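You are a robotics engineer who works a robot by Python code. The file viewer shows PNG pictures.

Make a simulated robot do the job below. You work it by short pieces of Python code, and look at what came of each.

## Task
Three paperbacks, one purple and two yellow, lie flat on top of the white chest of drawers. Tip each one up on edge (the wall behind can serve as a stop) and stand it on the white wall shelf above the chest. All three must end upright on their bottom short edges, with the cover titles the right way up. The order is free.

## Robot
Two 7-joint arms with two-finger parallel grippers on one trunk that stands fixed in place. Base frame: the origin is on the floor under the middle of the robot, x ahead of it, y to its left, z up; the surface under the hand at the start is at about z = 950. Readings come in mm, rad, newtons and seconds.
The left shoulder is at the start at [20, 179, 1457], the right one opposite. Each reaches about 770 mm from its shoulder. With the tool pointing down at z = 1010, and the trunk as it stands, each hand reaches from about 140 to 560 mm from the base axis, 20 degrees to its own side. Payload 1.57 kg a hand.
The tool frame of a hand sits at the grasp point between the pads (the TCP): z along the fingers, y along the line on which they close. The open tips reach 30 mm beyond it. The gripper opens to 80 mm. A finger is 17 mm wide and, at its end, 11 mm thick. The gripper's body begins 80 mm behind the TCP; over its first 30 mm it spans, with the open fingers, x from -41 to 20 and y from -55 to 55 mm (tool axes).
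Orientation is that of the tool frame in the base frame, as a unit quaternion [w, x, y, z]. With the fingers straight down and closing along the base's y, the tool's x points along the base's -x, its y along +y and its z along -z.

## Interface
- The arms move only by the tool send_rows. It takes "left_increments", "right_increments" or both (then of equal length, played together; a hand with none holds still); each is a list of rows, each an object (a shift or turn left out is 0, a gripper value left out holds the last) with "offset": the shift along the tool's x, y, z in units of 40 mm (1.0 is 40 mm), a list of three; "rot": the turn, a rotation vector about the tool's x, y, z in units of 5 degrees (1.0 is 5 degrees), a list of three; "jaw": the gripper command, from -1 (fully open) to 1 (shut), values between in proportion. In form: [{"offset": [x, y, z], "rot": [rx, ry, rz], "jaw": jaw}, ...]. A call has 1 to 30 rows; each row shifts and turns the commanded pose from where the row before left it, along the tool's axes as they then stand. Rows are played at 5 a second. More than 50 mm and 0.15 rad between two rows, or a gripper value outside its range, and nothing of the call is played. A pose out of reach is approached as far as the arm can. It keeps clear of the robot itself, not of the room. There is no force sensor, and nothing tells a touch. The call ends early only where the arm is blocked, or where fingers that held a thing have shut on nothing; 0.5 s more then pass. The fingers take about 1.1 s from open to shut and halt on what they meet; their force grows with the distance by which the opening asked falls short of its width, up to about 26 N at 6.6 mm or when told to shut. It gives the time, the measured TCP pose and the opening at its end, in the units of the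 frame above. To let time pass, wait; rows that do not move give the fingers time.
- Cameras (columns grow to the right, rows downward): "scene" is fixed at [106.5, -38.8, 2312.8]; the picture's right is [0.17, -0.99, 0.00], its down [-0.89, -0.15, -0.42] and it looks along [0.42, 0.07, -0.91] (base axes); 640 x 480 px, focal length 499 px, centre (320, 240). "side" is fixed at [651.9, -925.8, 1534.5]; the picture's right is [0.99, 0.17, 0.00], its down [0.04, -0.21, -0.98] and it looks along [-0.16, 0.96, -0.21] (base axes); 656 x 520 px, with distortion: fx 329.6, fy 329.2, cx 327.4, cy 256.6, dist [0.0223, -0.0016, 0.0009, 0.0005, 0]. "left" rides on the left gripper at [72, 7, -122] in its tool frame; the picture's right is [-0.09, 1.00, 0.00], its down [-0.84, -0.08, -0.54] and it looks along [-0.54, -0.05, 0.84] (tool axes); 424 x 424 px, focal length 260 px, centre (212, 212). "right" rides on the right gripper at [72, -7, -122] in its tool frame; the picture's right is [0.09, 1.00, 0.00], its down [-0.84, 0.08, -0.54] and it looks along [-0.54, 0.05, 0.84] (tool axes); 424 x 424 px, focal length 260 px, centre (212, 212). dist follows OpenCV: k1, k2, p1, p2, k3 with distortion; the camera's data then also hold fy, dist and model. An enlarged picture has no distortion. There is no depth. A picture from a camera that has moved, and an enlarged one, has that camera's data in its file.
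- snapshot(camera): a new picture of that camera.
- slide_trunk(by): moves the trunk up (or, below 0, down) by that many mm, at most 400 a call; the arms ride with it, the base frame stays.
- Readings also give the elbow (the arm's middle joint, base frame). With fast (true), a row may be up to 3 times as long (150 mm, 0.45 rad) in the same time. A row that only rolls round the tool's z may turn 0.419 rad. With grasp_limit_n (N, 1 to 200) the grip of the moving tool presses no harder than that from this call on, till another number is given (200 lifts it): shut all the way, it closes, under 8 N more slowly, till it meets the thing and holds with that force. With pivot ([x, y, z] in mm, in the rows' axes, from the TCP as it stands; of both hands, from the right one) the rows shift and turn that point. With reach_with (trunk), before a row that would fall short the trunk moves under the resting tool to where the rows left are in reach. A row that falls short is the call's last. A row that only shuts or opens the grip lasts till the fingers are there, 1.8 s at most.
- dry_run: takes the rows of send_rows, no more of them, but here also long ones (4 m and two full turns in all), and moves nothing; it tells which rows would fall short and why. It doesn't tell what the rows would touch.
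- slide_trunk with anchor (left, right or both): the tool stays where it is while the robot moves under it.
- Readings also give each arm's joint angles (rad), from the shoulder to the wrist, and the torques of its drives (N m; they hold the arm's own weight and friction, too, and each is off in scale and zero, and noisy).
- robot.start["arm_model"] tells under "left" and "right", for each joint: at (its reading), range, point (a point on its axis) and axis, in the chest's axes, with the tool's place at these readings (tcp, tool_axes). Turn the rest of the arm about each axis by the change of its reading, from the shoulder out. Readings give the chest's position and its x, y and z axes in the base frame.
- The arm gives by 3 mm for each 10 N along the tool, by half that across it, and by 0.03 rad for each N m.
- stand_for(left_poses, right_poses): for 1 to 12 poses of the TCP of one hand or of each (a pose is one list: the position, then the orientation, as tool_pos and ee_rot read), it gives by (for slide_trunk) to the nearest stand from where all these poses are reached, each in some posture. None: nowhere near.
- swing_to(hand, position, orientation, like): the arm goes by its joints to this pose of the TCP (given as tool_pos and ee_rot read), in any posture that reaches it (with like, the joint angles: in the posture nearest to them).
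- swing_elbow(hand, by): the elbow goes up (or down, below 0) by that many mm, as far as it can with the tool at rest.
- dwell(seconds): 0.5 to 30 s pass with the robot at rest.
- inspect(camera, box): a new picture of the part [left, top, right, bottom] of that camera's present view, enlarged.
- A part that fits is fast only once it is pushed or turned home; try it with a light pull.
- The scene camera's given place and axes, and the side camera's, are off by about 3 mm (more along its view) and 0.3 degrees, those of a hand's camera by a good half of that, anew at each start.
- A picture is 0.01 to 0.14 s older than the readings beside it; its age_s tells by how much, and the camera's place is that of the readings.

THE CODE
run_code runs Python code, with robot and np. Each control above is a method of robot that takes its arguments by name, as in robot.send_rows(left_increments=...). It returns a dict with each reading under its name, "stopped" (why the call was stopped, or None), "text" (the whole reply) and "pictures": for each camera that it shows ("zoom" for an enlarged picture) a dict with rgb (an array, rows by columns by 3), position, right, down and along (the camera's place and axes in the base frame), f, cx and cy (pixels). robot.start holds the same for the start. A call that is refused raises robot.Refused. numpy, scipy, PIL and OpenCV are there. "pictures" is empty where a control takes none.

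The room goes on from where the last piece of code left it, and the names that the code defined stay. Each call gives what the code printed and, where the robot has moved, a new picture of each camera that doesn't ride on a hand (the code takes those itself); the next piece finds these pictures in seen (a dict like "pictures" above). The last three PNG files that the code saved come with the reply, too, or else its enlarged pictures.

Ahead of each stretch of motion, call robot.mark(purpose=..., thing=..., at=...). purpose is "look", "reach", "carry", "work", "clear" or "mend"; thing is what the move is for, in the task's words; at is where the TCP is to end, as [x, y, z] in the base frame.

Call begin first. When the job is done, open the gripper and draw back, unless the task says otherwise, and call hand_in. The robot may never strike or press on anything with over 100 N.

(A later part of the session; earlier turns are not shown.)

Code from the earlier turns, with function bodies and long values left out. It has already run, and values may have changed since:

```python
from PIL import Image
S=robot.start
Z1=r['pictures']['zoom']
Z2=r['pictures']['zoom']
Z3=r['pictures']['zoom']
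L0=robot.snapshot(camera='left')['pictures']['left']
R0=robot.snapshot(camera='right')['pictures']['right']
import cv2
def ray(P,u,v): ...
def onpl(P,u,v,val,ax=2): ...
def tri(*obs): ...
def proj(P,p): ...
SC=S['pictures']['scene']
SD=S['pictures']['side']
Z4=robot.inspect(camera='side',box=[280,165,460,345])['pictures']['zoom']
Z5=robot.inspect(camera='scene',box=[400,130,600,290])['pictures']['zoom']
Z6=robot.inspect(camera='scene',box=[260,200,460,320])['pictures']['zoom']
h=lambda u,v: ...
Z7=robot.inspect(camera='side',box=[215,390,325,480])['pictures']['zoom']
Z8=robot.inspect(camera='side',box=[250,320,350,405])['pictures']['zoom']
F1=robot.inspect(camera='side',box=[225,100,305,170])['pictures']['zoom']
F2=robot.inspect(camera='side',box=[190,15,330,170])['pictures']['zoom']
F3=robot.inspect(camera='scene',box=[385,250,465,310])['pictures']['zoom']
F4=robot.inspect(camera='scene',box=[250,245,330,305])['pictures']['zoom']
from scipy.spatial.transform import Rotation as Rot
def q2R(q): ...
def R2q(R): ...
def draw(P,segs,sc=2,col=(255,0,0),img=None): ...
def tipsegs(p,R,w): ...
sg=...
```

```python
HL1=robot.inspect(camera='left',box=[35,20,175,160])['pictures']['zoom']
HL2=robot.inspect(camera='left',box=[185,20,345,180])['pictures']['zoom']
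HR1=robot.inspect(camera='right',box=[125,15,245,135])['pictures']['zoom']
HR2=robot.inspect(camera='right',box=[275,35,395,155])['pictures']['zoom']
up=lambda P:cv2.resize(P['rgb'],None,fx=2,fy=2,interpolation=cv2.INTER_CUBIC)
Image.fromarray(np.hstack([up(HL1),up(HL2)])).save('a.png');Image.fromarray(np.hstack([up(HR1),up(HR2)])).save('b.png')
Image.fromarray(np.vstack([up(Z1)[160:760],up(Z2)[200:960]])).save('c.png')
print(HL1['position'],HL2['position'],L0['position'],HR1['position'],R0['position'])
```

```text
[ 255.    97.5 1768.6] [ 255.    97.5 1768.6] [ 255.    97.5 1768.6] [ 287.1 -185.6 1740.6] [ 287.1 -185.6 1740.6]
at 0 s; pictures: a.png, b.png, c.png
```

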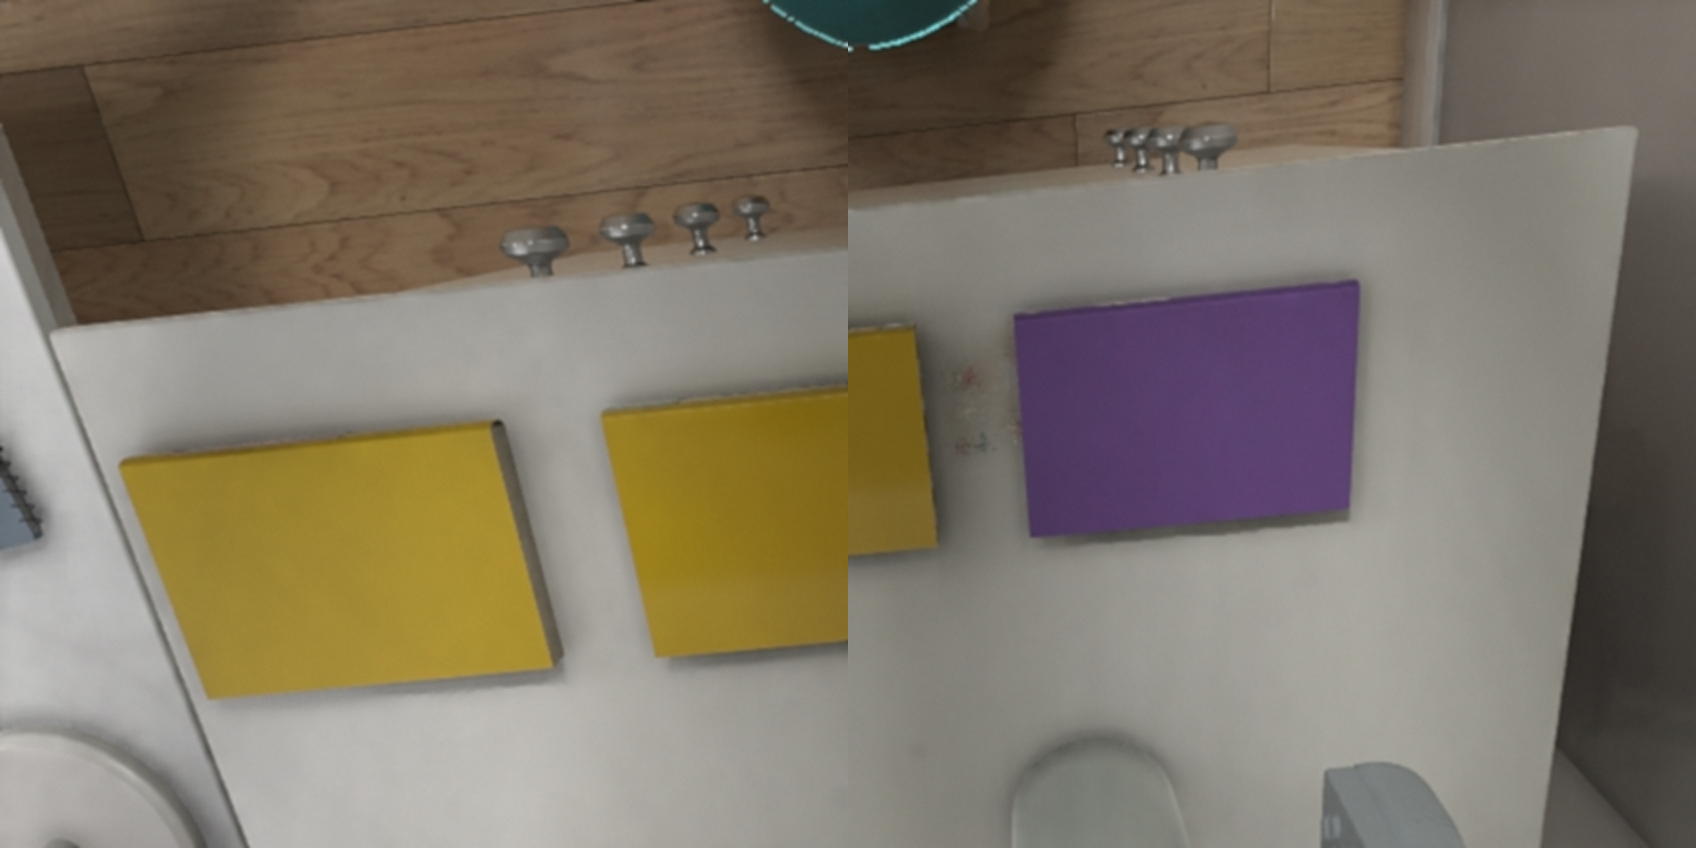

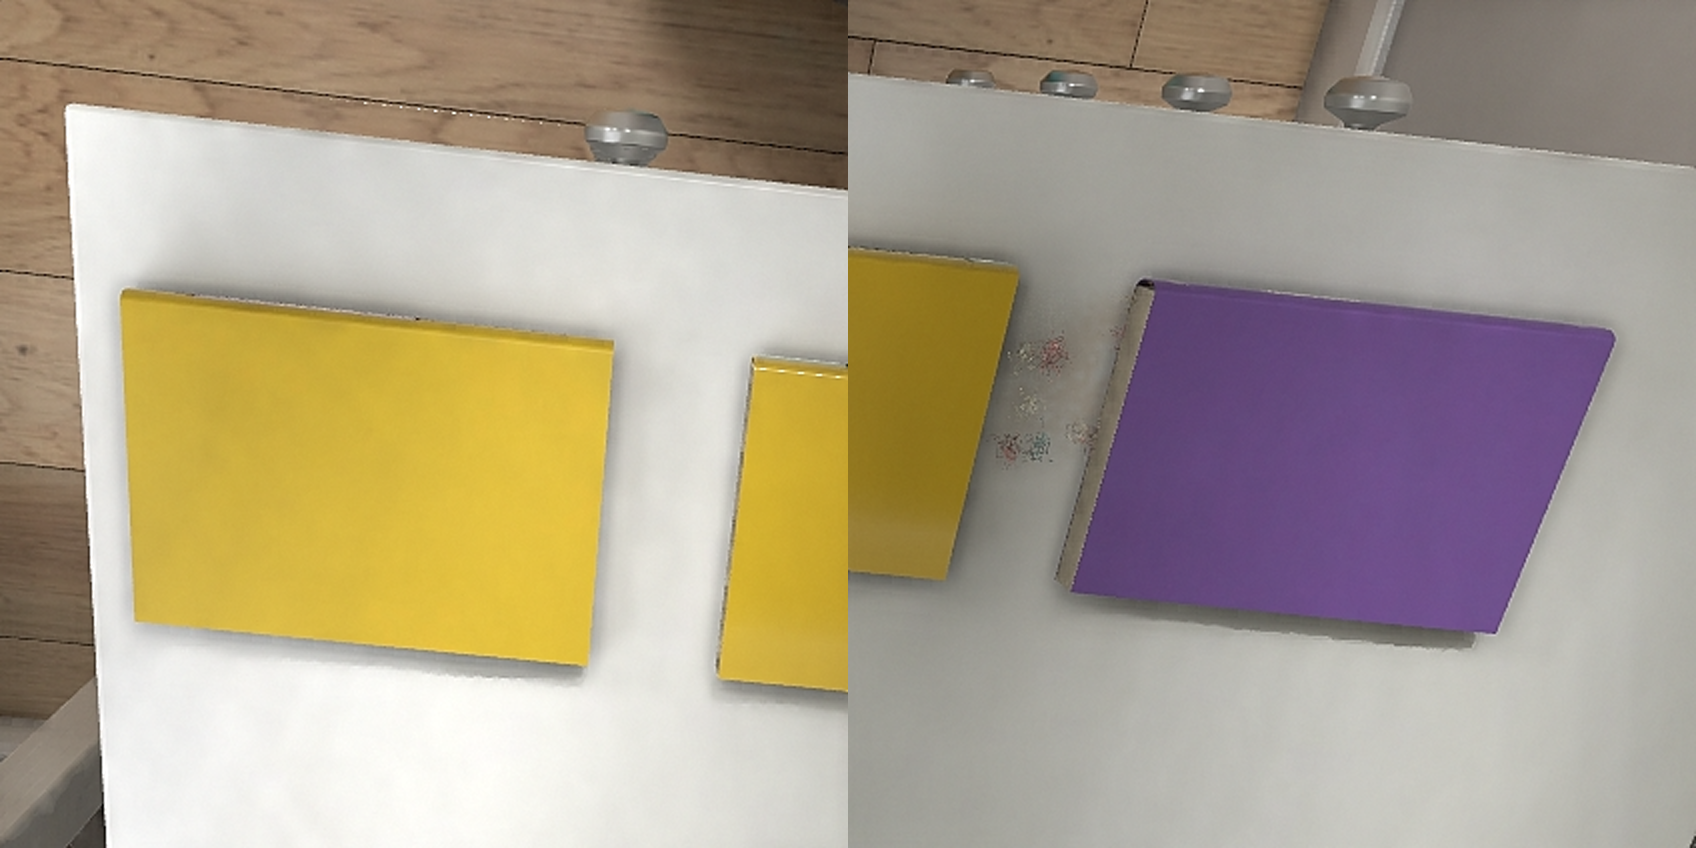

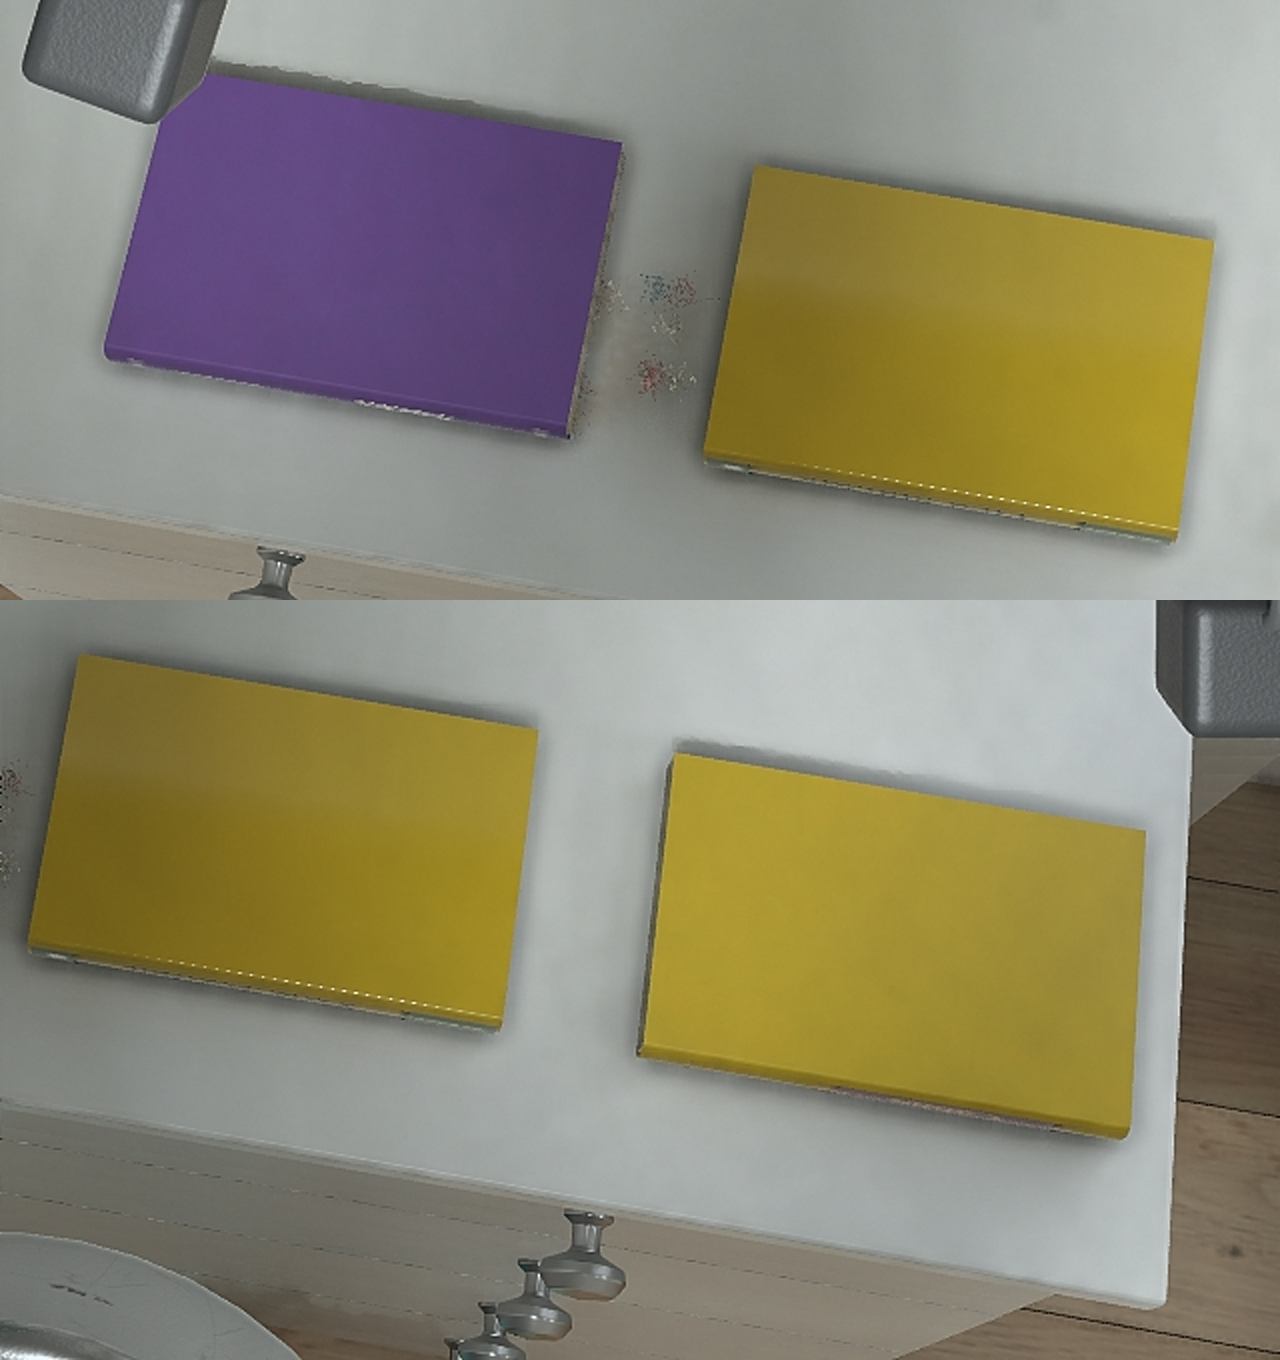

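```python
from scipy.optimize import least_squares
OBS=[]
def add(cam,P,items,sc=1,du=0,dv=0,sig=1.0):
    for k,(u,v) in items.items() if isinstance(items,dict) else items: OBS.append((cam,{a:b for a,b in P.items() if a!='rgb'},k,(u+du)/sc,(v+dv)/sc,sig))
add('left',HL1,{'rTS1':(120,466),'rTF1':(209,699),'rBF1':(553,666),'rBS1':(492,428),'rBF0':(564,655),'mTS1':(602,418),'mTF1':(656,657)},2)
add('left',HL2,{'mBS1':(915,335),'mBF1':(936,547),'pTS1':(1015,321),'pTF1':(1031,537),'pBF1':(1350,508),'pBS1':(1360,288)},2,-848)
add('right',HR1,{'rTS1':(121,298),'rTF1':(135,620),'rBF1':(587,667),'rBS1':(614,350),'mTS1':(754,366),'mTF1':(720,679)},2)
add('right',HR2,{'mBS1':(1019,276),'mBF1':(946,580),'pTS1':(1154,289),'pTF1':(1072,591),'pTF0':(1056,579),'pBF1':(1496,633),'pBS1':(1615,339)},2,-848)
add('scene',Z1,{'pBS1':(105,344),'pTF1':(622,143),'pTS1':(569,423),'mBF1':(755,165),'mBS1':(705,448),'mTF1':(1214,240),'mTS1':(1178,528)},2,0,160)
add('scene',Z2,{'rBF1':(675,752),'rBS1':(644,1043),'rTF1':(1146,831),'rTS1':(1130,1126)},2,0,-400)
add('side',Z7,{'rTS1':(80,364),'rTF1':(362,403),'rTF0':(364,453),'rTS0':(83,412),'rBF1':(487,87),'rBS1':(256,62),'rBF0':(489,131)})
add('side',Z8,{'mTS1':(113,423),'mTF1':(342,446),'mTF0':(343,488),'mTS0':(115,464),'mBF1':(420,245),'mBS1':(225,229),'pTS1':(254,183),'pTF1':(440,198),'pTF0':(441,234),'pTS0':(255,218),'pBF1':(493,65),'pBS1':(330,53)})
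add('side',Z4,{'sFR':(115,197),'sBR':(547,208)},sig=2);add('scene',Z5,{'sFR':(479,407),'sBR':(471,86)},sig=2)
add('side',Z4,{'sFL':(272,112),'sBL':(438,114)},sig=2);add('scene',SC,{'sFL':(88,196),'sBL':(127,101)},sig=1)
def tp(r,h,loc): return np.array(r[h+'_tool_pos'])+q2R(r[h+'_ee_rot'])@np.array(loc,float)
add('side',F1,[(tp(S,'right',(0,40,30)),(614,936)),(tp(S,'left',(0,40,30)),(915,886))],2,sig=2)
add('scene',F4,[(tp(S,'left',(8,-40,30)),(299+300,867))],2,sig=4)
add('scene',F3,[(tp(S,'right',(8,40,30)),(1075-800+200,868))],2,sig=4)
CAMS=['scene','side','left','right']
def corr(P,c):
    M=np.array([P['right'],P['down'],P['along']]).T; M2=M@Rot.from_rotvec(c[:3]).as_matrix()
    Q=dict(P);Q['position']=np.array(P['position'])+M@c[3:];Q['right'],Q['down'],Q['along']=M2.T;return Q
FREE={}
def point(k,x):
    if not isinstance(k,str): return k
    zt,L,W,zs=x[24:28]
    if k in FREE: i=48+3*list(FREE).index(k);return x[i:i+3]
    if k[0]=='s': i=['sFR','sBR','sFL','sBL'].index(k);return np.array([x[40+2*i],x[41+2*i],zs])
    i='rmp'.index(k[0]);cx,cy,a,t=x[28+4*i:32+4*i]
    l=np.array([W/2*(1 if k[2]=='F' else -1),L/2*(1 if k[1]=='B' else -1)])
    return np.array([cx+np.cos(a)*l[0]-np.sin(a)*l[1],cy+np.sin(a)*l[0]+np.cos(a)*l[1],zt+t*int(k[3])])
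def res(x):
    r=[]
    for cam,P,k,u,v,s in OBS:
        i=CAMS.index(cam);r+=list((proj(corr(P,x[6*i:6*i+6]),point(k,x))-[u,v])/s)
    for i in range(4):
        f=1 if i<2 else .6
        r+=list(x[6*i:6*i+3]/(np.radians(.25)*f))+list(x[6*i+3:6*i+6]/(np.array([2.5,2.5,4])*f))
    return np.array(r)
X0=np.r_[np.zeros(24),950,178,108,1457,396,-275,0,22,396,-45,0,22,396,183,0,22,515,-405,750,-405,515,494,750,494.]
def solve():
    global X
    x0=np.r_[X0,np.array(list(FREE.values()),float).ravel()]
    s=least_squares(res,x0,x_scale='jac');X=s.x;sd=np.sqrt(np.diag(np.linalg.inv(s.jac.T@s.jac)))
    print('rms',np.sqrt(np.mean(s.fun**2)),'max',np.abs(s.fun).max())
    for i,c in enumerate(CAMS):print(c,np.degrees(X[6*i:6*i+3]),X[6*i+3:6*i+6])
    print('zt L W zs',X[24:28],sd[24:28]);print(X[28:40].reshape(3,4),sd[28:32]);print(X[40:])
    return s
s=solve()
C=lambda P,cam:corr(P,X[6*CAMS.index(cam):6*CAMS.index(cam)+6])
```

```text
rms 0.5065657718821501 max 1.5330699519324185
scene [-0.358 -0.161  0.055] [-2.409 -0.211 -2.304]
side [ 0.053 -0.028  0.039] [ 0.324 -2.036 -1.205]
left [ 0.209  0.12  -0.094] [ 0.38  -1.213 -1.412]
right [-0.188  0.033  0.077] [0.084 1.569 1.102]
zt L W zs [ 949.571  177.842  108.903 1459.444] [2.104 0.54  0.362 1.024]
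[[ 390.385 -269.784    0.      21.626]
 [ 390.592  -39.619    0.002   21.689]
 [ 390.612  190.456    0.001   21.628]] [1.014 1.22  0.002 0.326]
[ 510.555 -400.206  747.455 -400.468  509.562  497.935  748.832  498.975]
at 0 s; pictures: none, as the robot has not moved
```

```python
print('lamp head',tri((C(SC,'scene'),616,371),(C(SD,'side'),157,487)))
print('lamp joint',tri((C(SC,'scene'),560,293),(C(R0,'right'),(967-848)/2,167),(C(L0,'left'),9,202)))
print('left wall floor',onpl(C(HL2,'left'),(1405-848)/2,40,0))
robot.inspect(camera='side',box=[60,150,300,520]);robot.inspect(camera='scene',box=[400,260,640,480])
robot.inspect(camera='right',box=[100,130,340,330])
```

```text
lamp head (array([ 405. , -642.8, 1196. ]), [0.3, 0.3])
lamp joint (array([ 623.3, -590.7, 1048.4]), [5.4, 1.5, 6.4])
left wall floor [244.526 536.646   0.   ]
at 0 s; pictures: 024_zoom.png, 025_zoom.png, 026_zoom.png
```

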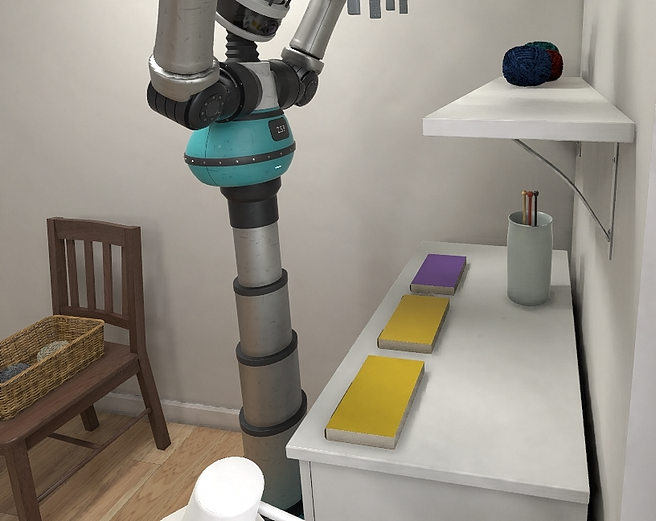

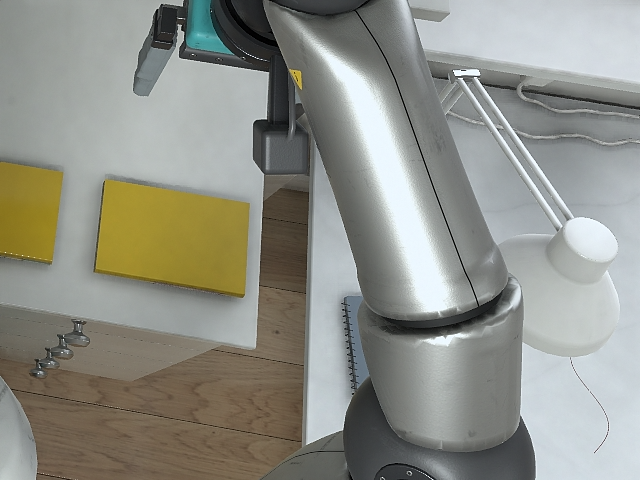

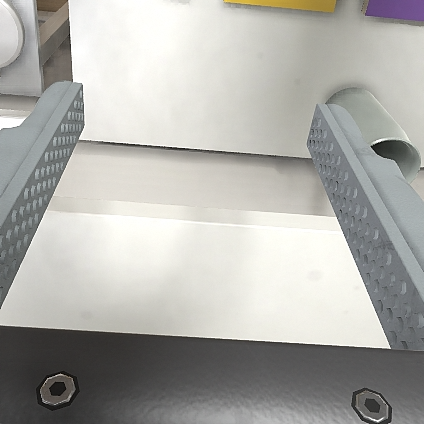

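```python
AM=S['arm_model']
def fk(h,q,cz=1456.):
    m=AM[h];R=np.eye(3);t=np.zeros(3);pts=[]
    for i in range(7):
        p=np.array(m['point'][i]);a=np.array(m['axis'][i]);a=a/np.linalg.norm(a)
        pts.append(R@p+t+[0,0,cz])
        Ri=Rot.from_rotvec(a*(q[i]-m['at'][i])).as_matrix();t=t+R@(p-Ri@p);R=R@Ri
    return R@np.array(m['tcp'])+t+[0,0,cz],R@np.array(m['tool_axes']).T,np.array(pts)
rad=np.radians
Rx=lambda d:Rot.from_euler('x',d,degrees=True).as_matrix()
Ry=lambda d:Rot.from_euler('y',d,degrees=True).as_matrix()
Rz=lambda d:Rot.from_euler('z',d,degrees=True).as_matrix()
RD=np.diag([-1.,1,-1])
ZT,ZS,LB,TB=950.,1460.,178.,22.
GAM=45;WA=46.;WB=70.
def RA(roll,gam=None): return Rx(roll)@Ry(-(GAM if gam is None else gam))@Rz(180)@RD   # camera above; roll>0: wrist leans to -y
def RB(lam): return Rx(-lam)@Rz(-90)@RD
print(RA(35),RB(10))
def poseA(y0,th,pre=3.5,h=12.,xa=382.,roll=None):
    t=rad(th);e1=np.array([0,-np.cos(t),np.sin(t)]);e2=np.array([0,np.sin(t),np.cos(t)])
    R=RA(35*(1-th/90) if roll is None else roll)
    c=np.array([xa,y0,ZT])+(LB-pre)*e1+h*e2
    return c-R@np.array([-8.5,WA/2,30]),R
def lamB(th): return float(np.interp(th,[0,45,60,75,90],[10,10,15,25,36]))
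def poseB(y0,th,pre=1.5,xb=390.5,lam=None):
    t=rad(th);lam=lamB(th) if lam is None else lam;l=rad(lam);R=RB(lam)
    yc,zc=TB*np.sin(t),TB*np.cos(t)
    ze=max(zc-9,2.0+17*np.sin(l))
    if ze>zc: ye=yc-(ze-zc)/np.tan(t)
    elif t<l: ye=ze*np.tan(t)
    else: ye=yc-(zc-ze)*np.tan(l)
    return np.array([xb,y0+ye-pre,ZT+ze])-R@np.array([-8.5,0,30]),R
jaw=lambda w:float(np.clip(1-w/40,-1,1))
def rows(p0,path,jaws=None):
    out=[];p,R=p0
    for i,(p1,R1) in enumerate(path):
        d={'offset':(R.T@(p1-p)/40).tolist(),'rot':(np.degrees(Rot.from_matrix(R.T@R1).as_rotvec())/5).tolist()}
        if jaws is not None:
            j=jaws[i] if hasattr(jaws,'__len__') else jaws
            if j is not None:d['jaw']=j
        out.append(d);p,R=p1,R1
    return out
pose=lambda r,h:(np.array(r[h+'_tool_pos'],float),q2R(r[h+'_ee_rot']))
Y0={'r':-269.8+89,'m':-39.7+89,'p':190.3+89}
y0=Y0['r']
pa,Ra=poseA(y0,0,pre=-15);pb,Rb=poseB(y0,0,pre=-10)
pl,_=pose(S,'left');pr,_=pose(S,'right')
n=12
PA=[(pr+(pa-pr)*s,Rx(35*s)@Ry(-GAM*s)@Rz(-180*s)@RD) for s in np.linspace(0,1,n+1)[1:]]
PB=[(pl+(pb-pl)*s,Rx(-10*s)@Rz(270*s)@RD) for s in np.linspace(0,1,n+1)[1:]]
PA+=[poseA(y0,t) for t in range(0,91,10)];PB+=[poseB(y0,t) for t in range(0,91,10)]
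d=robot.dry_run(left_increments=rows(pose(S,'left'),PB),right_increments=rows(pose(S,'right'),PA));print(d)
pq=lambda P:list(P[0])+R2q(P[1])
print(robot.stand_for(left_poses=[pq(poseB(Y0[k],t)) for k in 'rmp' for t in(0,50,90)],right_poses=[pq(poseA(Y0[k],t)) for k in 'rmp' for t in(0,50,90)]+[pq((np.array([580,y,1630.]),RA(0))) for y in(-40,-200)]))
```

```text
[[ 0.707 -0.     0.707]
 [-0.406 -0.819  0.406]
 [ 0.579 -0.574 -0.579]] [[-0.     1.     0.   ]
 [ 0.985  0.    -0.174]
 [-0.174 -0.    -0.985]]
{'stopped': None, 'text': 'right hand would fall short: row 16, 17, 18, 19, 20, 21, 22 (row 16: joint 7 at its end (1 is at the shoulder); short by 27.0 mm and 0.052 rad; another posture of the arm reaches the last pose; with reach_with the robot looks for a place from which the rows are in reach)', 'right hand would fall short': 'row 16, 17, 18, 19, 20, 21, 22 (row 16: joint 7 at its end (1 is at the shoulder); short by 27.0 mm and 0.052 rad; another posture of the arm reaches the last pose; with reach_with the robot looks for a place from which the rows are in reach)', 'pictures': {}}
{'stopped': None, 'text': 'by: None', 'by': None, 'pictures': {}}
at 0 s; pictures: scene, side
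```

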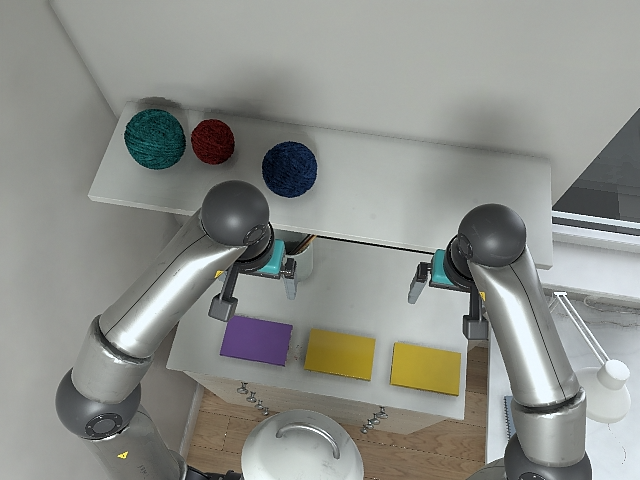

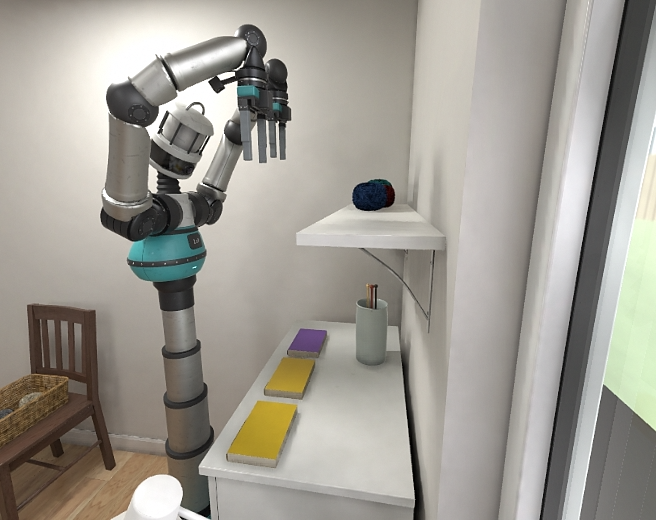

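```python
def elbow_for(h,w,sw,cz):
    sgn=1 if h=='left' else -1;sh=np.array([20,179.2*sgn,cz]);a,b=292.6,270.
    d=w-sh;D=np.linalg.norm(d);n=d/D
    if D>a+b-1:return None,D
    k=(a*a-b*b+D*D)/(2*D);r=np.sqrt(a*a-k*k)
    u=np.array([0,0,-1.]);u-=n*(u@n);u/=np.linalg.norm(u);v=np.cross(n,u)*sgn
    return sh+k*n+r*(np.cos(rad(sw))*u+np.sin(rad(sw))*v),D
def ik(h,P,sw,q0,cz=1456.):
    p,R=P;w=p-210*R[:,2];e,D=elbow_for(h,w,sw,cz)
    if e is None:return None,None,D
    def f(q):
        pp,RR,pts=fk(h,q,cz);return np.r_[pp-p,300*Rot.from_matrix(RR@R.T).as_rotvec(),.3*(pts[3]-e)]
    s=least_squares(f,q0,method='lm');return s.x,e,D
def track(h,path,sws,q0,cz=1456.,show=1):
    q=np.array(q0);out=[]
    for i,P in enumerate(path):
        sw=sws[i] if hasattr(sws,'__len__') else sws
        q1,e,D=ik(h,P,sw,q,cz)
        if q1 is not None:q=q1
        out.append(q)
        if show and i%show==0:print(i,P[0].round(),'D',round(D),'q',None if q1 is None else q1.round(2),'e',None if e is None else e.round())
    return out
for h in('left','right'):
    p,R=pose(S,h)
    print([ (sw,elbow_for(h,p-210*R[:,2],sw,1456)[0].round()) for sw in(100,110,120,130,140)],S[h+'_elbow'])
for sw in(45,70,95,120):
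  print('swivel',sw)
  for k in 'rmp':
    print(k);track('right',[poseA(Y0[k],t) for t in range(0,91,10)],sw,[.3,.7,-.5,1.2,0,.7,0],cz=1420,show=3)
```

```text
[(100, array([ 197.,  247., 1679.])), (110, array([ 181.,  246., 1691.])), (120, array([ 164.,  242., 1703.])), (130, array([ 149.,  235., 1713.])), (140, array([ 134.,  224., 1722.]))] [138.3, 228.6, 1720.9]
[(100, array([ 183., -301., 1667.])), (110, array([ 167., -295., 1681.])), (120, array([ 152., -286., 1694.])), (130, array([ 139., -274., 1706.])), (140, array([ 128., -259., 1716.]))] [149.3, -285.8, 1696.5]
swivel 45
r
0 [ 367. -352.  997.] D 443 q [-0.27  0.49  0.41  1.53 -1.71  0.98 -0.45] e [ -22. -325. 1170.]
3 [ 367. -316. 1082.] D 344 q [-0.38  0.52  0.41  2.03 -2.1   1.02  0.01] e [ -46. -335. 1181.]
6 [ 367. -241. 1138.] D 257 q [-0.29  0.63  0.13  2.4  -2.58  1.22  0.49] e [ -20. -355. 1189.]
9 [ 367. -146. 1152.] D 234 q [ 0.16  0.69 -0.6   2.49 -3.05  1.6   0.88] e [  81. -351. 1192.]
m
0 [ 367. -122.  997.] D 361 q [-0.26  0.57 -0.38  1.95 -2.72  0.52  0.77] e [ -18. -328. 1171.]
3 [ 367.  -85. 1082.] D 285 q [ 0.01  0.68 -0.67  2.28 -3.07  1.06  1.17] e [  45. -348. 1183.]
6 [ 367.  -11. 1138.] D 278 q [ 0.52  0.47 -1.13  2.32 -3.15  1.64  1.32] e [ 165. -288. 1190.]
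9 [ 367.   84. 1152.] D 351 q [ 0.74  0.06 -1.34  2.   -3.18  1.93  1.32] e [ 222. -169. 1208.]
p
0 [367. 108. 997.] D 413 q [ 0.47  0.29 -1.44  1.7  -0.35 -0.95 -1.18] e [ 154. -235. 1166.]
3 [ 367.  145. 1082.] D 388 q [ 0.64  0.11 -1.44  1.83 -0.13 -1.41 -1.43] e [ 198. -182. 1188.]
6 [ 367.  219. 1138.] D 440 q [ 0.79 -0.27 -1.42  1.55 -0.03 -1.67 -1.58] e [ 216.  -75. 1230.]
9 [ 367.  314. 1152.] D 545 q [ 0.89 -0.8  -1.4   0.7  -0.02 -1.51 -1.69] e [ 165.   50. 1310.]
swivel 70
r
0 [ 367. -352.  997.] D 443 q [-0.37  0.77  0.14  1.53 -1.4   0.66 -0.46] e [ -28. -384. 1216.]
3 [ 367. -316. 1082.] D 344 q [-0.53  0.86  0.25  2.03 -2.06  0.69  0.26] e [ -48. -405. 1247.]
6 [ 367. -241. 1138.] D 257 q [-0.32  1.02 -0.04  2.4  -2.64  1.    0.89] e [  -1. -427. 1267.]
9 [ 367. -146. 1152.] D 234 q [ 0.6   0.95 -1.11  2.49 -2.94  1.54  1.3 ] e [ 138. -402. 1271.]
m
0 [ 367. -122.  997.] D 361 q [ 0.    0.86 -0.81  1.95 -0.07 -0.45 -1.58] e [  40. -386. 1214.]
3 [ 367.  -85. 1082.] D 285 q [ 0.45  0.91 -1.2   2.28 -0.01 -1.05 -1.5 ] e [ 116. -393. 1245.]
6 [ 367.  -11. 1138.] D 278 q [ 0.95  0.56 -1.55  2.31  0.16 -1.61 -1.41] e [ 233. -310. 1268.]
9 [ 367.   84. 1152.] D 351 q [ 1.09  0.09 -1.62  2.    0.31 -1.87 -1.42] e [ 279. -178. 1283.]
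p
0 [367. 108. 997.] D 413 q [ 0.8   0.27 -1.83  1.7  -0.28 -1.06 -0.8 ] e [ 221. -230. 1214.]
3 [ 367.  145. 1082.] D 388 q [ 0.97  0.1  -1.76  1.83  0.07 -1.43 -1.07] e [ 259. -179. 1251.]
6 [ 367.  219. 1138.] D 440 q [ 1.09 -0.26 -1.67  1.55  0.3  -1.63 -1.26] e [ 262.  -77. 1291.]
9 [ 367.  314. 1152.] D 545 q [ 1.1  -0.8  -1.66  0.7   0.38 -1.48 -1.54] e [ 182.   49. 1334.]
swivel 95
r
0 [ 367. -352.  997.] D 443 q [-0.35  1.06 -0.2   1.53 -0.86  0.38 -0.72] e [  -5. -430. 1271.]
3 [ 367. -316. 1082.] D 344 q [-0.65  1.21  0.11  2.03 -2.2   0.36  0.66] e [ -17. -453. 1324.]
6 [ 367. -241. 1138.] D 257 q [-0.    1.4  -0.54  2.4  -2.81  0.83  1.37] e [  45. -464. 1357.]
9 [ 367. -146. 1152.] D 234 q [ 1.32  0.99 -1.88  2.49 -2.88  1.44  1.71] e [ 195. -407. 1365.]
m
0 [ 367. -122.  997.] D 361 q [ 0.54  1.   -1.52  1.95 -0.5  -0.56 -0.83] e [ 114. -409. 1265.]
3 [ 367.  -85. 1082.] D 285 q [ 1.08  0.92 -1.92  2.28 -0.09 -1.07 -1.03] e [ 191. -394. 1318.]
6 [ 367.  -11. 1138.] D 278 q [ 1.39  0.48 -1.98  2.31  0.31 -1.51 -1.01] e [ 283. -292. 1359.]
9 [ 367.   84. 1152.] D 351 q [ 1.44  0.03 -1.9   2.    0.61 -1.7  -1.07] e [ 308. -160. 1372.]
p
0 [367. 108. 997.] D 413 q [ 1.09  0.13 -2.19  1.7  -0.17 -1.13 -0.43] e [ 271. -195. 1270.]
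3 [ 367.  145. 1082.] D 388 q [ 1.29 -0.01 -2.06  1.83  0.26 -1.37 -0.71] e [ 295. -150. 1326.]
6 [ 367.  219. 1138.] D 440 q [ 1.39 -0.32 -1.91  1.55  0.6  -1.49 -0.98] e [ 281.  -61. 1362.]
9 [ 367.  314. 1152.] D 545 q [ 1.3  -0.83 -1.93  0.7   0.77 -1.4  -1.41] e [ 188.   54. 1363.]
swivel 120
r
0 [ 367. -352.  997.] D 443 q [ 0.05  1.31 -0.9   1.53  0.35  0.29 -1.68] e [  43. -454. 1323.]
3 [ 367. -316. 1082.] D 344 q [ 0.68  1.56 -1.47  2.03  2.88  0.19 -4.17] e [  41. -470. 1398.]
6 [ 367. -241. 1138.] D 257 q [ 11.58   1.85 -12.29   2.4    3.18   0.75  -4.33] e [ 108. -457. 1445.]
9 [ 367. -146. 1152.] D 234 q [ 11.25   2.39 -11.89   2.49   3.43   1.32  -4.16] e [ 243. -365. 1456.]
m
0 [ 367. -122.  997.] D 361 q [ 1.11  0.89 -2.25  1.95 -0.67 -0.78 -0.33] e [ 191. -392. 1315.]
3 [ 367.  -85. 1082.] D 285 q [ 1.53  0.69 -2.46  2.28 -0.15 -1.12 -0.58] e [ 255. -350. 1389.]
6 [ 367.  -11. 1138.] D 278 q [ 1.73  0.27 -2.32  2.31  0.4  -1.37 -0.62] e [ 306. -237. 1447.]
9 [ 367.   84. 1152.] D 351 q [ 1.75 -0.13 -2.14  2.    0.83 -1.45 -0.79] e [ 304. -118. 1457.]
p
0 [367. 108. 997.] D 413 q [ 1.31 -0.09 -2.5   1.7  -0.04 -1.17 -0.06] e [ 293. -137. 1324.]
3 [ 367.  145. 1082.] D 388 q [ 1.56 -0.21 -2.31  1.83  0.42 -1.25 -0.36] e [ 300.  -99. 1397.]
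6 [ 367.  219. 1138.] D 440 q [ 1.67 -0.45 -2.12  1.55  0.86 -1.28 -0.74] e [ 272.  -31. 1431.]
9 [ 367.  314. 1152.] D 545 q [ 1.5  -0.9  -2.19  0.7   1.16 -1.27 -1.31] e [ 182.   63. 1391.]
at 0 s; pictures: none, as the robot has not moved
```

```python
def margin(h,q):
    r=np.array(AM[h]['range']);m=np.minimum(q-r[:,0],r[:,1]-q);return round(float(m.min()),2),int(m.argmin())+1
def wrap(q):
    q=np.array(q)
    q=(q+np.pi)%(2*np.pi)-np.pi
    if q[5]<0:q[4]+=np.pi;q[5]*=-1;q[6]+=np.pi
    return (q+np.pi)%(2*np.pi)-np.pi
def scan(h,P,cz,name):
    o=[]
    for sw in(30,50,70,90,110,130):
        q,e,D=ik(h,P,sw,[.8,.6,-1.2,1.5,-1.5,1.,0],cz)
        o.append('   -   ' if q is None else '%5.2f/%d'%margin(h,wrap(q))+' b%.1f'%abs(wrap(q)[5]))
    print('%-14s'%name,'D',round(D),' | '.join(o))
for cz in(1340,1400,1456):
  print('cz',cz)
  for GAM in(15,30):
    for k in 'rm':
        for t in(0,90):scan('right',poseA(Y0[k],t),cz,f'g{GAM} {k} {t}')
  for g in(30,38):
    for k in 'rm':scan('right',(np.array([375,Y0[k]+11,1100.]),RA(0,g)),cz,f'grasp{g} {k}')
  for k in 'rm':
    for t in(0,90):scan('left',poseB(Y0[k],t),cz,f'B {k} {t}')
for cz in(1456,1510):
  for g in(30,38,45):
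    for y in(-60,-180):scan('right',(np.array([570,y,1625.]),RA(0,g)),cz,f'{cz} pl{g} {y}')
```

```text
cz 1340
g15 r 0        D 458  0.24/6 b1.8 |  0.47/6 b1.5 |  0.71/6 b1.3 |  0.94/6 b1.1 |  0.97/3 b0.9 | -0.05/3 b0.7
g15 r 90       D 310 -0.35/6 b2.4 | -0.10/6 b2.1 |  0.18/6 b1.8 |  0.34/4 b1.5 |  0.34/4 b1.2 |  0.08/3 b0.9
g15 m 0        D 359  0.49/6 b1.5 |  0.55/4 b1.3 |  0.55/4 b1.0 |  0.55/4 b0.7 |  0.48/3 b0.4 | -0.02/3 b0.1
g15 m 90       D 406 -0.26/6 b2.3 | -0.09/6 b2.1 |  0.14/6 b1.9 |  0.40/6 b1.6 |  0.49/2 b1.3 |  0.40/2 b1.1
g30 r 0        D 420  0.46/6 b1.5 |  0.72/6 b1.3 | -0.37/3 b1.0 | -0.57/3 b0.8 | -0.11/1 b0.5 | -0.34/3 b0.4
g30 r 90       D 252 -0.22/6 b2.2 | -0.02/6 b2.0 |  0.09/4 b1.8 |  0.09/4 b1.5 |  0.09/4 b1.2 |  0.03/3 b0.9
g30 m 0        D 318  0.37/4 b1.2 |  0.37/4 b1.0 |  0.37/4 b0.8 |  0.37/4 b0.6 | -0.01/5 b0.4 | -0.06/3 b0.4
g30 m 90       D 363 -0.22/6 b2.2 | -0.12/6 b2.1 |  0.07/6 b1.9 |  0.31/6 b1.7 |  0.47/2 b1.4 |  0.38/2 b1.1
grasp30 r      D 257  0.00/6 b2.0 |  0.11/4 b1.8 |  0.11/4 b1.6 |  0.11/4 b1.4 |  0.11/4 b1.1 | -0.06/3 b0.9
grasp30 m      D 351 -0.17/5 b2.1 | -0.00/6 b2.0 |  0.16/6 b1.8 |  0.38/6 b1.6 |  0.51/4 b1.4 |  0.39/2 b1.1
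grasp38 r      D 238 -0.01/5 b1.9 |  0.04/4 b1.7 |  0.04/4 b1.6 |  0.04/4 b1.4 |  0.04/4 b1.2 | -0.09/3 b1.0
grasp38 m      D 337 -0.22/5 b2.0 | -0.02/5 b2.0 |  0.13/6 b1.9 |  0.31/6 b1.7 |  0.45/4 b1.5 |  0.35/2 b1.2
B r 0          D 504  0.14/2 b1.7 |  0.23/2 b1.5 |  0.19/7 b1.4 |  0.14/7 b1.2 |  0.15/7 b1.0 |  0.11/2 b0.8
B r 90         D 458  0.47/2 b1.3 |  0.46/7 b1.1 |  0.36/7 b0.9 |  0.31/7 b0.7 |  0.37/7 b0.4 |  0.20/3 b0.2
B m 0          D 405  0.11/6 b1.9 |  0.31/6 b1.7 |  0.38/7 b1.5 |  0.29/7 b1.2 |  0.26/7 b0.9 |  0.16/3 b0.6
B m 90         D 418  0.36/6 b1.6 |  0.61/6 b1.4 |  0.84/4 b1.1 |  0.84/4 b0.9 |  0.53/3 b0.6 |  0.10/3 b0.4
cz 1400
g15 r 0        D 484  0.36/6 b1.6 |  0.57/6 b1.4 |  0.78/6 b1.2 |  0.99/6 b1.0 |  1.17/6 b0.8 |  0.35/3 b0.7
g15 r 90       D 313 -0.19/6 b2.2 |  0.02/6 b2.0 |  0.28/6 b1.7 |  0.35/4 b1.4 |  0.35/4 b1.1 |  0.06/3 b0.8
g15 m 0        D 391  0.64/6 b1.4 |  0.70/4 b1.1 |  0.70/4 b0.9 |  0.71/4 b0.6 |  0.58/3 b0.3 |  0.09/3 b0.0
g15 m 90       D 408 -0.12/6 b2.1 |  0.03/6 b2.0 |  0.24/6 b1.8 |  0.49/6 b1.5 |  0.47/2 b1.3 |  0.36/2 b1.0
g30 r 0        D 451  0.57/6 b1.4 |  0.81/6 b1.2 |  0.96/1 b1.0 |  1.00/1 b0.7 |  1.03/4 b0.5 |  0.46/3 b0.4
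g30 r 90       D 259 -0.00/6 b2.0 |  0.12/4 b1.9 |  0.12/4 b1.7 |  0.12/4 b1.4 |  0.12/4 b1.2 |  0.01/3 b0.9
g30 m 0        D 357  0.50/5 b1.1 |  0.53/5 b0.9 |  0.48/5 b0.6 |  0.27/5 b0.5 | -0.24/5 b0.4 |  0.06/3 b0.4
g30 m 90       D 368 -0.19/5 b2.1 |  0.02/6 b2.0 |  0.17/6 b1.8 |  0.39/6 b1.6 |  0.44/2 b1.4 |  0.31/2 b1.1
grasp30 r      D 277 -0.00/5 b1.8 |  0.16/5 b1.7 |  0.19/4 b1.5 |  0.19/4 b1.3 |  0.19/4 b1.1 | -0.05/3 b0.9
grasp30 m      D 366 -0.22/5 b1.9 |  0.06/5 b1.9 |  0.28/6 b1.7 |  0.47/6 b1.5 |  0.48/2 b1.3 |  0.30/3 b1.1
grasp38 r      D 263 -0.12/5 b1.6 | -0.01/5 b1.5 |  0.06/5 b1.4 |  0.10/5 b1.3 |  0.11/5 b1.2 | -0.07/3 b1.1
grasp38 m      D 356 -0.17/5 b1.8 | -0.13/5 b1.8 |  0.12/5 b1.8 |  0.33/5 b1.6 |  0.45/2 b1.4 |  0.28/3 b1.2
B r 0          D 525  0.13/2 b1.5 |  0.19/2 b1.4 |  0.22/2 b1.2 |  0.20/2 b1.1 |  0.14/2 b0.9 |  0.05/2 b0.7
B r 90         D 486  0.45/2 b1.2 |  0.55/2 b1.0 |  0.51/7 b0.8 |  0.48/7 b0.6 |  0.44/3 b0.4 |  0.14/3 b0.2
B m 0          D 430  0.28/6 b1.7 |  0.46/6 b1.6 |  0.45/7 b1.3 |  0.35/7 b1.1 |  0.28/7 b0.8 |  0.15/3 b0.6
B m 90         D 448  0.49/6 b1.5 |  0.72/6 b1.3 |  0.96/6 b1.0 |  1.01/4 b0.8 |  0.59/3 b0.6 |  0.16/3 b0.4
cz 1456
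g15 r 0        D 513  0.49/6 b1.5 |  0.66/6 b1.3 |  0.84/6 b1.2 |  1.01/4 b1.0 |  1.01/4 b0.8 |  0.62/3 b0.8
g15 r 90       D 325 -0.01/6 b2.0 |  0.16/6 b1.8 |  0.39/6 b1.6 |  0.40/4 b1.4 |  0.40/4 b1.1 |  0.06/3 b0.8
g15 m 0        D 427  0.65/5 b1.2 |  0.82/5 b1.0 |  0.89/4 b0.8 |  0.89/4 b0.5 |  0.65/3 b0.3 |  0.18/3 b0.0
g15 m 90       D 417  0.03/6 b2.0 |  0.16/6 b1.8 |  0.35/6 b1.7 |  0.50/2 b1.4 |  0.43/2 b1.2 |  0.31/2 b0.9
g30 r 0        D 484  0.68/6 b1.3 |  0.89/6 b1.1 |  1.06/1 b0.9 |  1.14/1 b0.7 |  1.24/4 b0.5 |  0.80/3 b0.5
g30 r 90       D 278 -0.04/5 b1.8 |  0.13/5 b1.7 |  0.20/4 b1.5 |  0.20/4 b1.4 |  0.20/4 b1.2 |  0.00/3 b1.0
g30 m 0        D 399  0.54/5 b0.9 |  0.57/5 b0.7 |  0.50/5 b0.5 |  0.19/5 b0.3 | -0.07/5 b0.3 | -0.03/7 b0.4
g30 m 90       D 382 -0.23/5 b1.9 |  0.05/5 b1.8 |  0.29/6 b1.7 |  0.47/6 b1.5 |  0.40/2 b1.3 |  0.25/2 b1.1
grasp30 r      D 305 -0.08/5 b1.6 |  0.04/5 b1.5 |  0.13/5 b1.4 |  0.19/5 b1.2 |  0.20/5 b1.1 | -0.02/3 b0.9
grasp30 m      D 388 -0.27/5 b1.7 | -0.03/5 b1.7 |  0.19/5 b1.6 |  0.38/5 b1.4 |  0.43/3 b1.3 |  0.21/3 b1.0
grasp38 r      D 296 -0.20/5 b1.4 | -0.13/5 b1.3 | -0.09/5 b1.3 | -0.06/5 b1.2 | -0.06/5 b1.2 | -0.08/5 b1.1
grasp38 m      D 380 -0.12/5 b1.7 | -0.21/5 b1.7 |  0.01/5 b1.6 |  0.21/5 b1.5 |  0.38/5 b1.4 |  0.17/3 b1.2
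B r 0          D 549  0.05/2 b1.2 |  0.10/2 b1.2 |  0.11/2 b1.1 |  0.09/2 b1.0 |  0.04/2 b0.8 | -0.03/2 b0.7
B r 90         D 517  0.39/2 b1.0 |  0.48/2 b0.9 |  0.51/2 b0.7 |  0.49/2 b0.5 |  0.40/3 b0.4 |  0.10/3 b0.3
B m 0          D 459  0.30/5 b1.6 |  0.53/5 b1.4 |  0.53/7 b1.2 |  0.42/7 b1.0 |  0.35/7 b0.8 |  0.14/3 b0.5
B m 90         D 481  0.62/6 b1.4 |  0.82/6 b1.2 |  1.04/6 b1.0 |  1.08/3 b0.8 |  0.63/3 b0.6 |  0.23/3 b0.4
1456 pl30 -60  D 579    -    |    -    |    -    |    -    |    -    |    -   
1456 pl30 -180 D 567    -    |    -    |    -    |    -    |    -    |    -   
1456 pl38 -60  D 551  0.09/5 b1.9 |  0.18/6 b1.8 |  0.27/6 b1.7 |  0.37/6 b1.6 |  0.48/2 b1.5 |  0.44/2 b1.4
1456 pl38 -180 D 537  0.07/6 b1.9 |  0.16/6 b1.8 |  0.29/6 b1.7 |  0.43/6 b1.6 |  0.57/6 b1.4 |  0.26/3 b1.3
1456 pl45 -60  D 526  0.06/5 b1.9 |  0.17/6 b1.8 |  0.29/6 b1.7 |  0.44/6 b1.6 |  0.60/6 b1.4 |  0.48/3 b1.2
1456 pl45 -180 D 512  0.08/6 b1.9 |  0.20/6 b1.8 |  0.36/6 b1.6 |  0.54/6 b1.5 |  0.54/1 b1.3 |  0.23/3 b1.1
1510 pl30 -60  D 548  0.06/6 b1.9 |  0.12/6 b1.9 |  0.22/6 b1.8 |  0.33/6 b1.7 |  0.45/6 b1.6 |  0.45/2 b1.4
1510 pl30 -180 D 535  0.00/6 b2.0 |  0.10/6 b1.9 |  0.23/6 b1.8 |  0.38/6 b1.6 |  0.52/6 b1.5 |  0.25/3 b1.4
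1510 pl38 -60  D 519  0.03/6 b2.0 |  0.12/6 b1.9 |  0.25/6 b1.8 |  0.42/6 b1.6 |  0.59/6 b1.4 |  0.46/3 b1.3
1510 pl38 -180 D 506  0.01/6 b2.0 |  0.14/6 b1.9 |  0.31/6 b1.7 |  0.50/6 b1.5 |  0.59/3 b1.3 |  0.22/3 b1.1
1510 pl45 -60  D 495  0.04/6 b2.0 |  0.14/6 b1.9 |  0.29/6 b1.7 |  0.48/6 b1.5 |  0.68/6 b1.3 |  0.45/3 b1.1
1510 pl45 -180 D 480  0.05/6 b2.0 |  0.20/6 b1.8 |  0.39/6 b1.6 |  0.60/6 b1.4 |  0.57/3 b1.2 |  0.19/3 b1.0
at 0 s; pictures: none, as the robot has not moved
```

```python
GAM=20;GG=31
def ease(n,a=0.22):
    t=np.linspace(0,1,2001);v=np.minimum(1,np.minimum(t,1-t)/a);v=.5-.5*np.cos(np.pi*v);s=np.cumsum(v);s/=s[-1]
    return np.interp(np.arange(1,n+1)/n,t,s)
def poseG(y0): return np.array([372,y0+11,1092.]),RA(0,GG)
def approach(pl,pr,ss):
    pa,_=poseA(Y0['r'],0,pre=-18);pa=pa+[0,0,22];pb,_=poseB(Y0['r'],0,pre=-12);pb=pb+[0,0,25]
    PA=[(pr+(pa-pr)*s,Rx(35*s)@Ry(-GAM*s)@Rz(-180*s)@RD) for s in ss]
    PB=[(pl+(pb-pl)*np.array([s,s**1.3,s]),Rx(-10*s)@Rz(270*s)@RD) for s in ss]
    return PB,PA
y0=Y0['r']
PB,PA=approach(pl,pr,np.linspace(0,1,15)[1:])
PA+=[poseA(y0,t) for t in range(0,91,10)]+[poseG(y0)];PB+=[poseB(y0,t) for t in range(0,91,10)];PB+=[(PB[-1][0]+[0,40,50],PB[-1][1])]
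print(robot.dry_run(left_increments=rows(pose(S,'left'),PB),right_increments=rows(pose(S,'right'),PA))['text'])
_=track('left',PB,np.interp(range(25),[0,13],[135,90]),S['left_joint angles'],cz=1420,show=2)
_=track('right',PA,np.interp(range(25),[0,13],[120,90]),S['right_joint angles'],cz=1420,show=2)
```

```text
every row is in reach
0 [ 331.   83. 1602.] D 509 q [ 2.75  0.26 -2.14  1.08 -0.51  1.99 -2.08] e [ 145.  230. 1680.]
2 [ 340.   57. 1512.] D 454 q [ 2.62  0.38 -2.02  1.46 -0.62  1.7  -1.2 ] e [ 170.  264. 1657.]
4 [ 349.   26. 1422.] D 415 q [ 2.4   0.42 -1.91  1.68 -0.8   1.49 -0.34] e [ 214.  273. 1618.]
6 [ 358.   -9. 1332.] D 397 q [ 2.13  0.38 -1.83  1.78 -1.04  1.35  0.51] e [ 262.  260. 1563.]
8 [ 367.  -48. 1242.] D 404 q [ 1.86  0.28 -1.8   1.74 -1.3   1.27  1.29] e [ 298.  233. 1494.]
10 [ 377.  -89. 1151.] D 434 q [ 1.59  0.15 -1.8   1.58 -1.53  1.21  1.99] e [ 312.  195. 1420.]
12 [ 386. -133. 1061.] D 484 q [ 1.35 -0.02 -1.81  1.28 -1.69  1.13  2.57] e [ 302.  145. 1348.]
14 [ 390. -169.  991.] D 533 q [ 1.17 -0.23 -1.85  0.86 -1.69  1.02  2.72] e [ 272.   86. 1304.]
16 [ 390. -163.  990.] D 530 q [ 1.17 -0.21 -1.85  0.89 -1.7   1.02  2.73] e [ 274.   93. 1303.]
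18 [ 390. -156.  986.] D 528 q [ 1.16 -0.18 -1.85  0.92 -1.71  1.02  2.74] e [ 275.   99. 1301.]
20 [ 390. -149.  983.] D 516 q [ 1.16 -0.09 -1.84  1.02 -1.71  0.93  2.73] e [ 280.  126. 1297.]
22 [ 390. -140.  982.] D 499 q [ 1.12  0.08 -1.83  1.16 -1.62  0.69  2.61] e [ 281.  176. 1287.]
24 [ 390.  -96. 1031.] D 456 q [ 1.17  0.34 -1.77  1.45 -1.58  0.65  2.57] e [ 279.  251. 1304.]
0 [ 361. -192. 1577.] D 498 q [ 2.74  0.51 -2.24  1.18 -0.67  1.95 -2.39] e [ 141. -301. 1657.]
2 [ 364. -221. 1492.] D 436 q [ 2.81  0.75 -2.39  1.57 -0.71  1.64 -1.92] e [ 114. -363. 1627.]
4 [ 367. -249. 1406.] D 390 q [ 2.84  0.95 -2.57  1.82 -0.83  1.38 -1.49] e [  97. -408. 1586.]
6 [ 370. -277. 1321.] D 365 q [ 2.83  1.16 -2.75  1.93 -1.    1.19 -1.1 ] e [  84. -442. 1531.]
8 [ 372. -305. 1236.] D 368 q [ 2.7   1.39 -2.81  1.92 -1.16  1.05 -0.77] e [  71. -464. 1465.]
10 [ 375. -333. 1151.] D 398 q [ 0.58  1.5  -0.83  1.77 -1.24  0.97 -0.53] e [  60. -468. 1395.]
12 [ 378. -362. 1065.] D 451 q [ 0.14  1.27 -0.46  1.48 -1.2   0.95 -0.39] e [  59. -454. 1327.]
14 [ 380. -354. 1001.] D 482 q [ 0.18  1.11 -0.55  1.29 -1.17  0.91 -0.34] e [  69. -434. 1284.]
16 [ 380. -334. 1059.] D 421 q [ 0.07  1.25 -0.41  1.65 -1.45  0.87  0.06] e [  53. -452. 1321.]
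18 [ 380. -295. 1108.] D 363 q [ 0.26  1.35 -0.55  1.94 -1.73  0.93  0.49] e [  63. -460. 1351.]
20 [ 380. -241. 1142.] D 317 q [ 0.95  1.33 -1.19  2.15 -1.95  1.08  0.89] e [ 105. -455. 1372.]
22 [ 380. -178. 1157.] D 296 q [ 1.32  1.09 -1.55  2.24 -2.08  1.29  1.22] e [ 174. -425. 1382.]
24 [ 372. -170. 1092.] D 285 q [ 1.06  1.04 -1.61  2.28 -2.63  1.28  1.43] e [ 170. -415. 1334.]
at 0 s; pictures: scene, side
```

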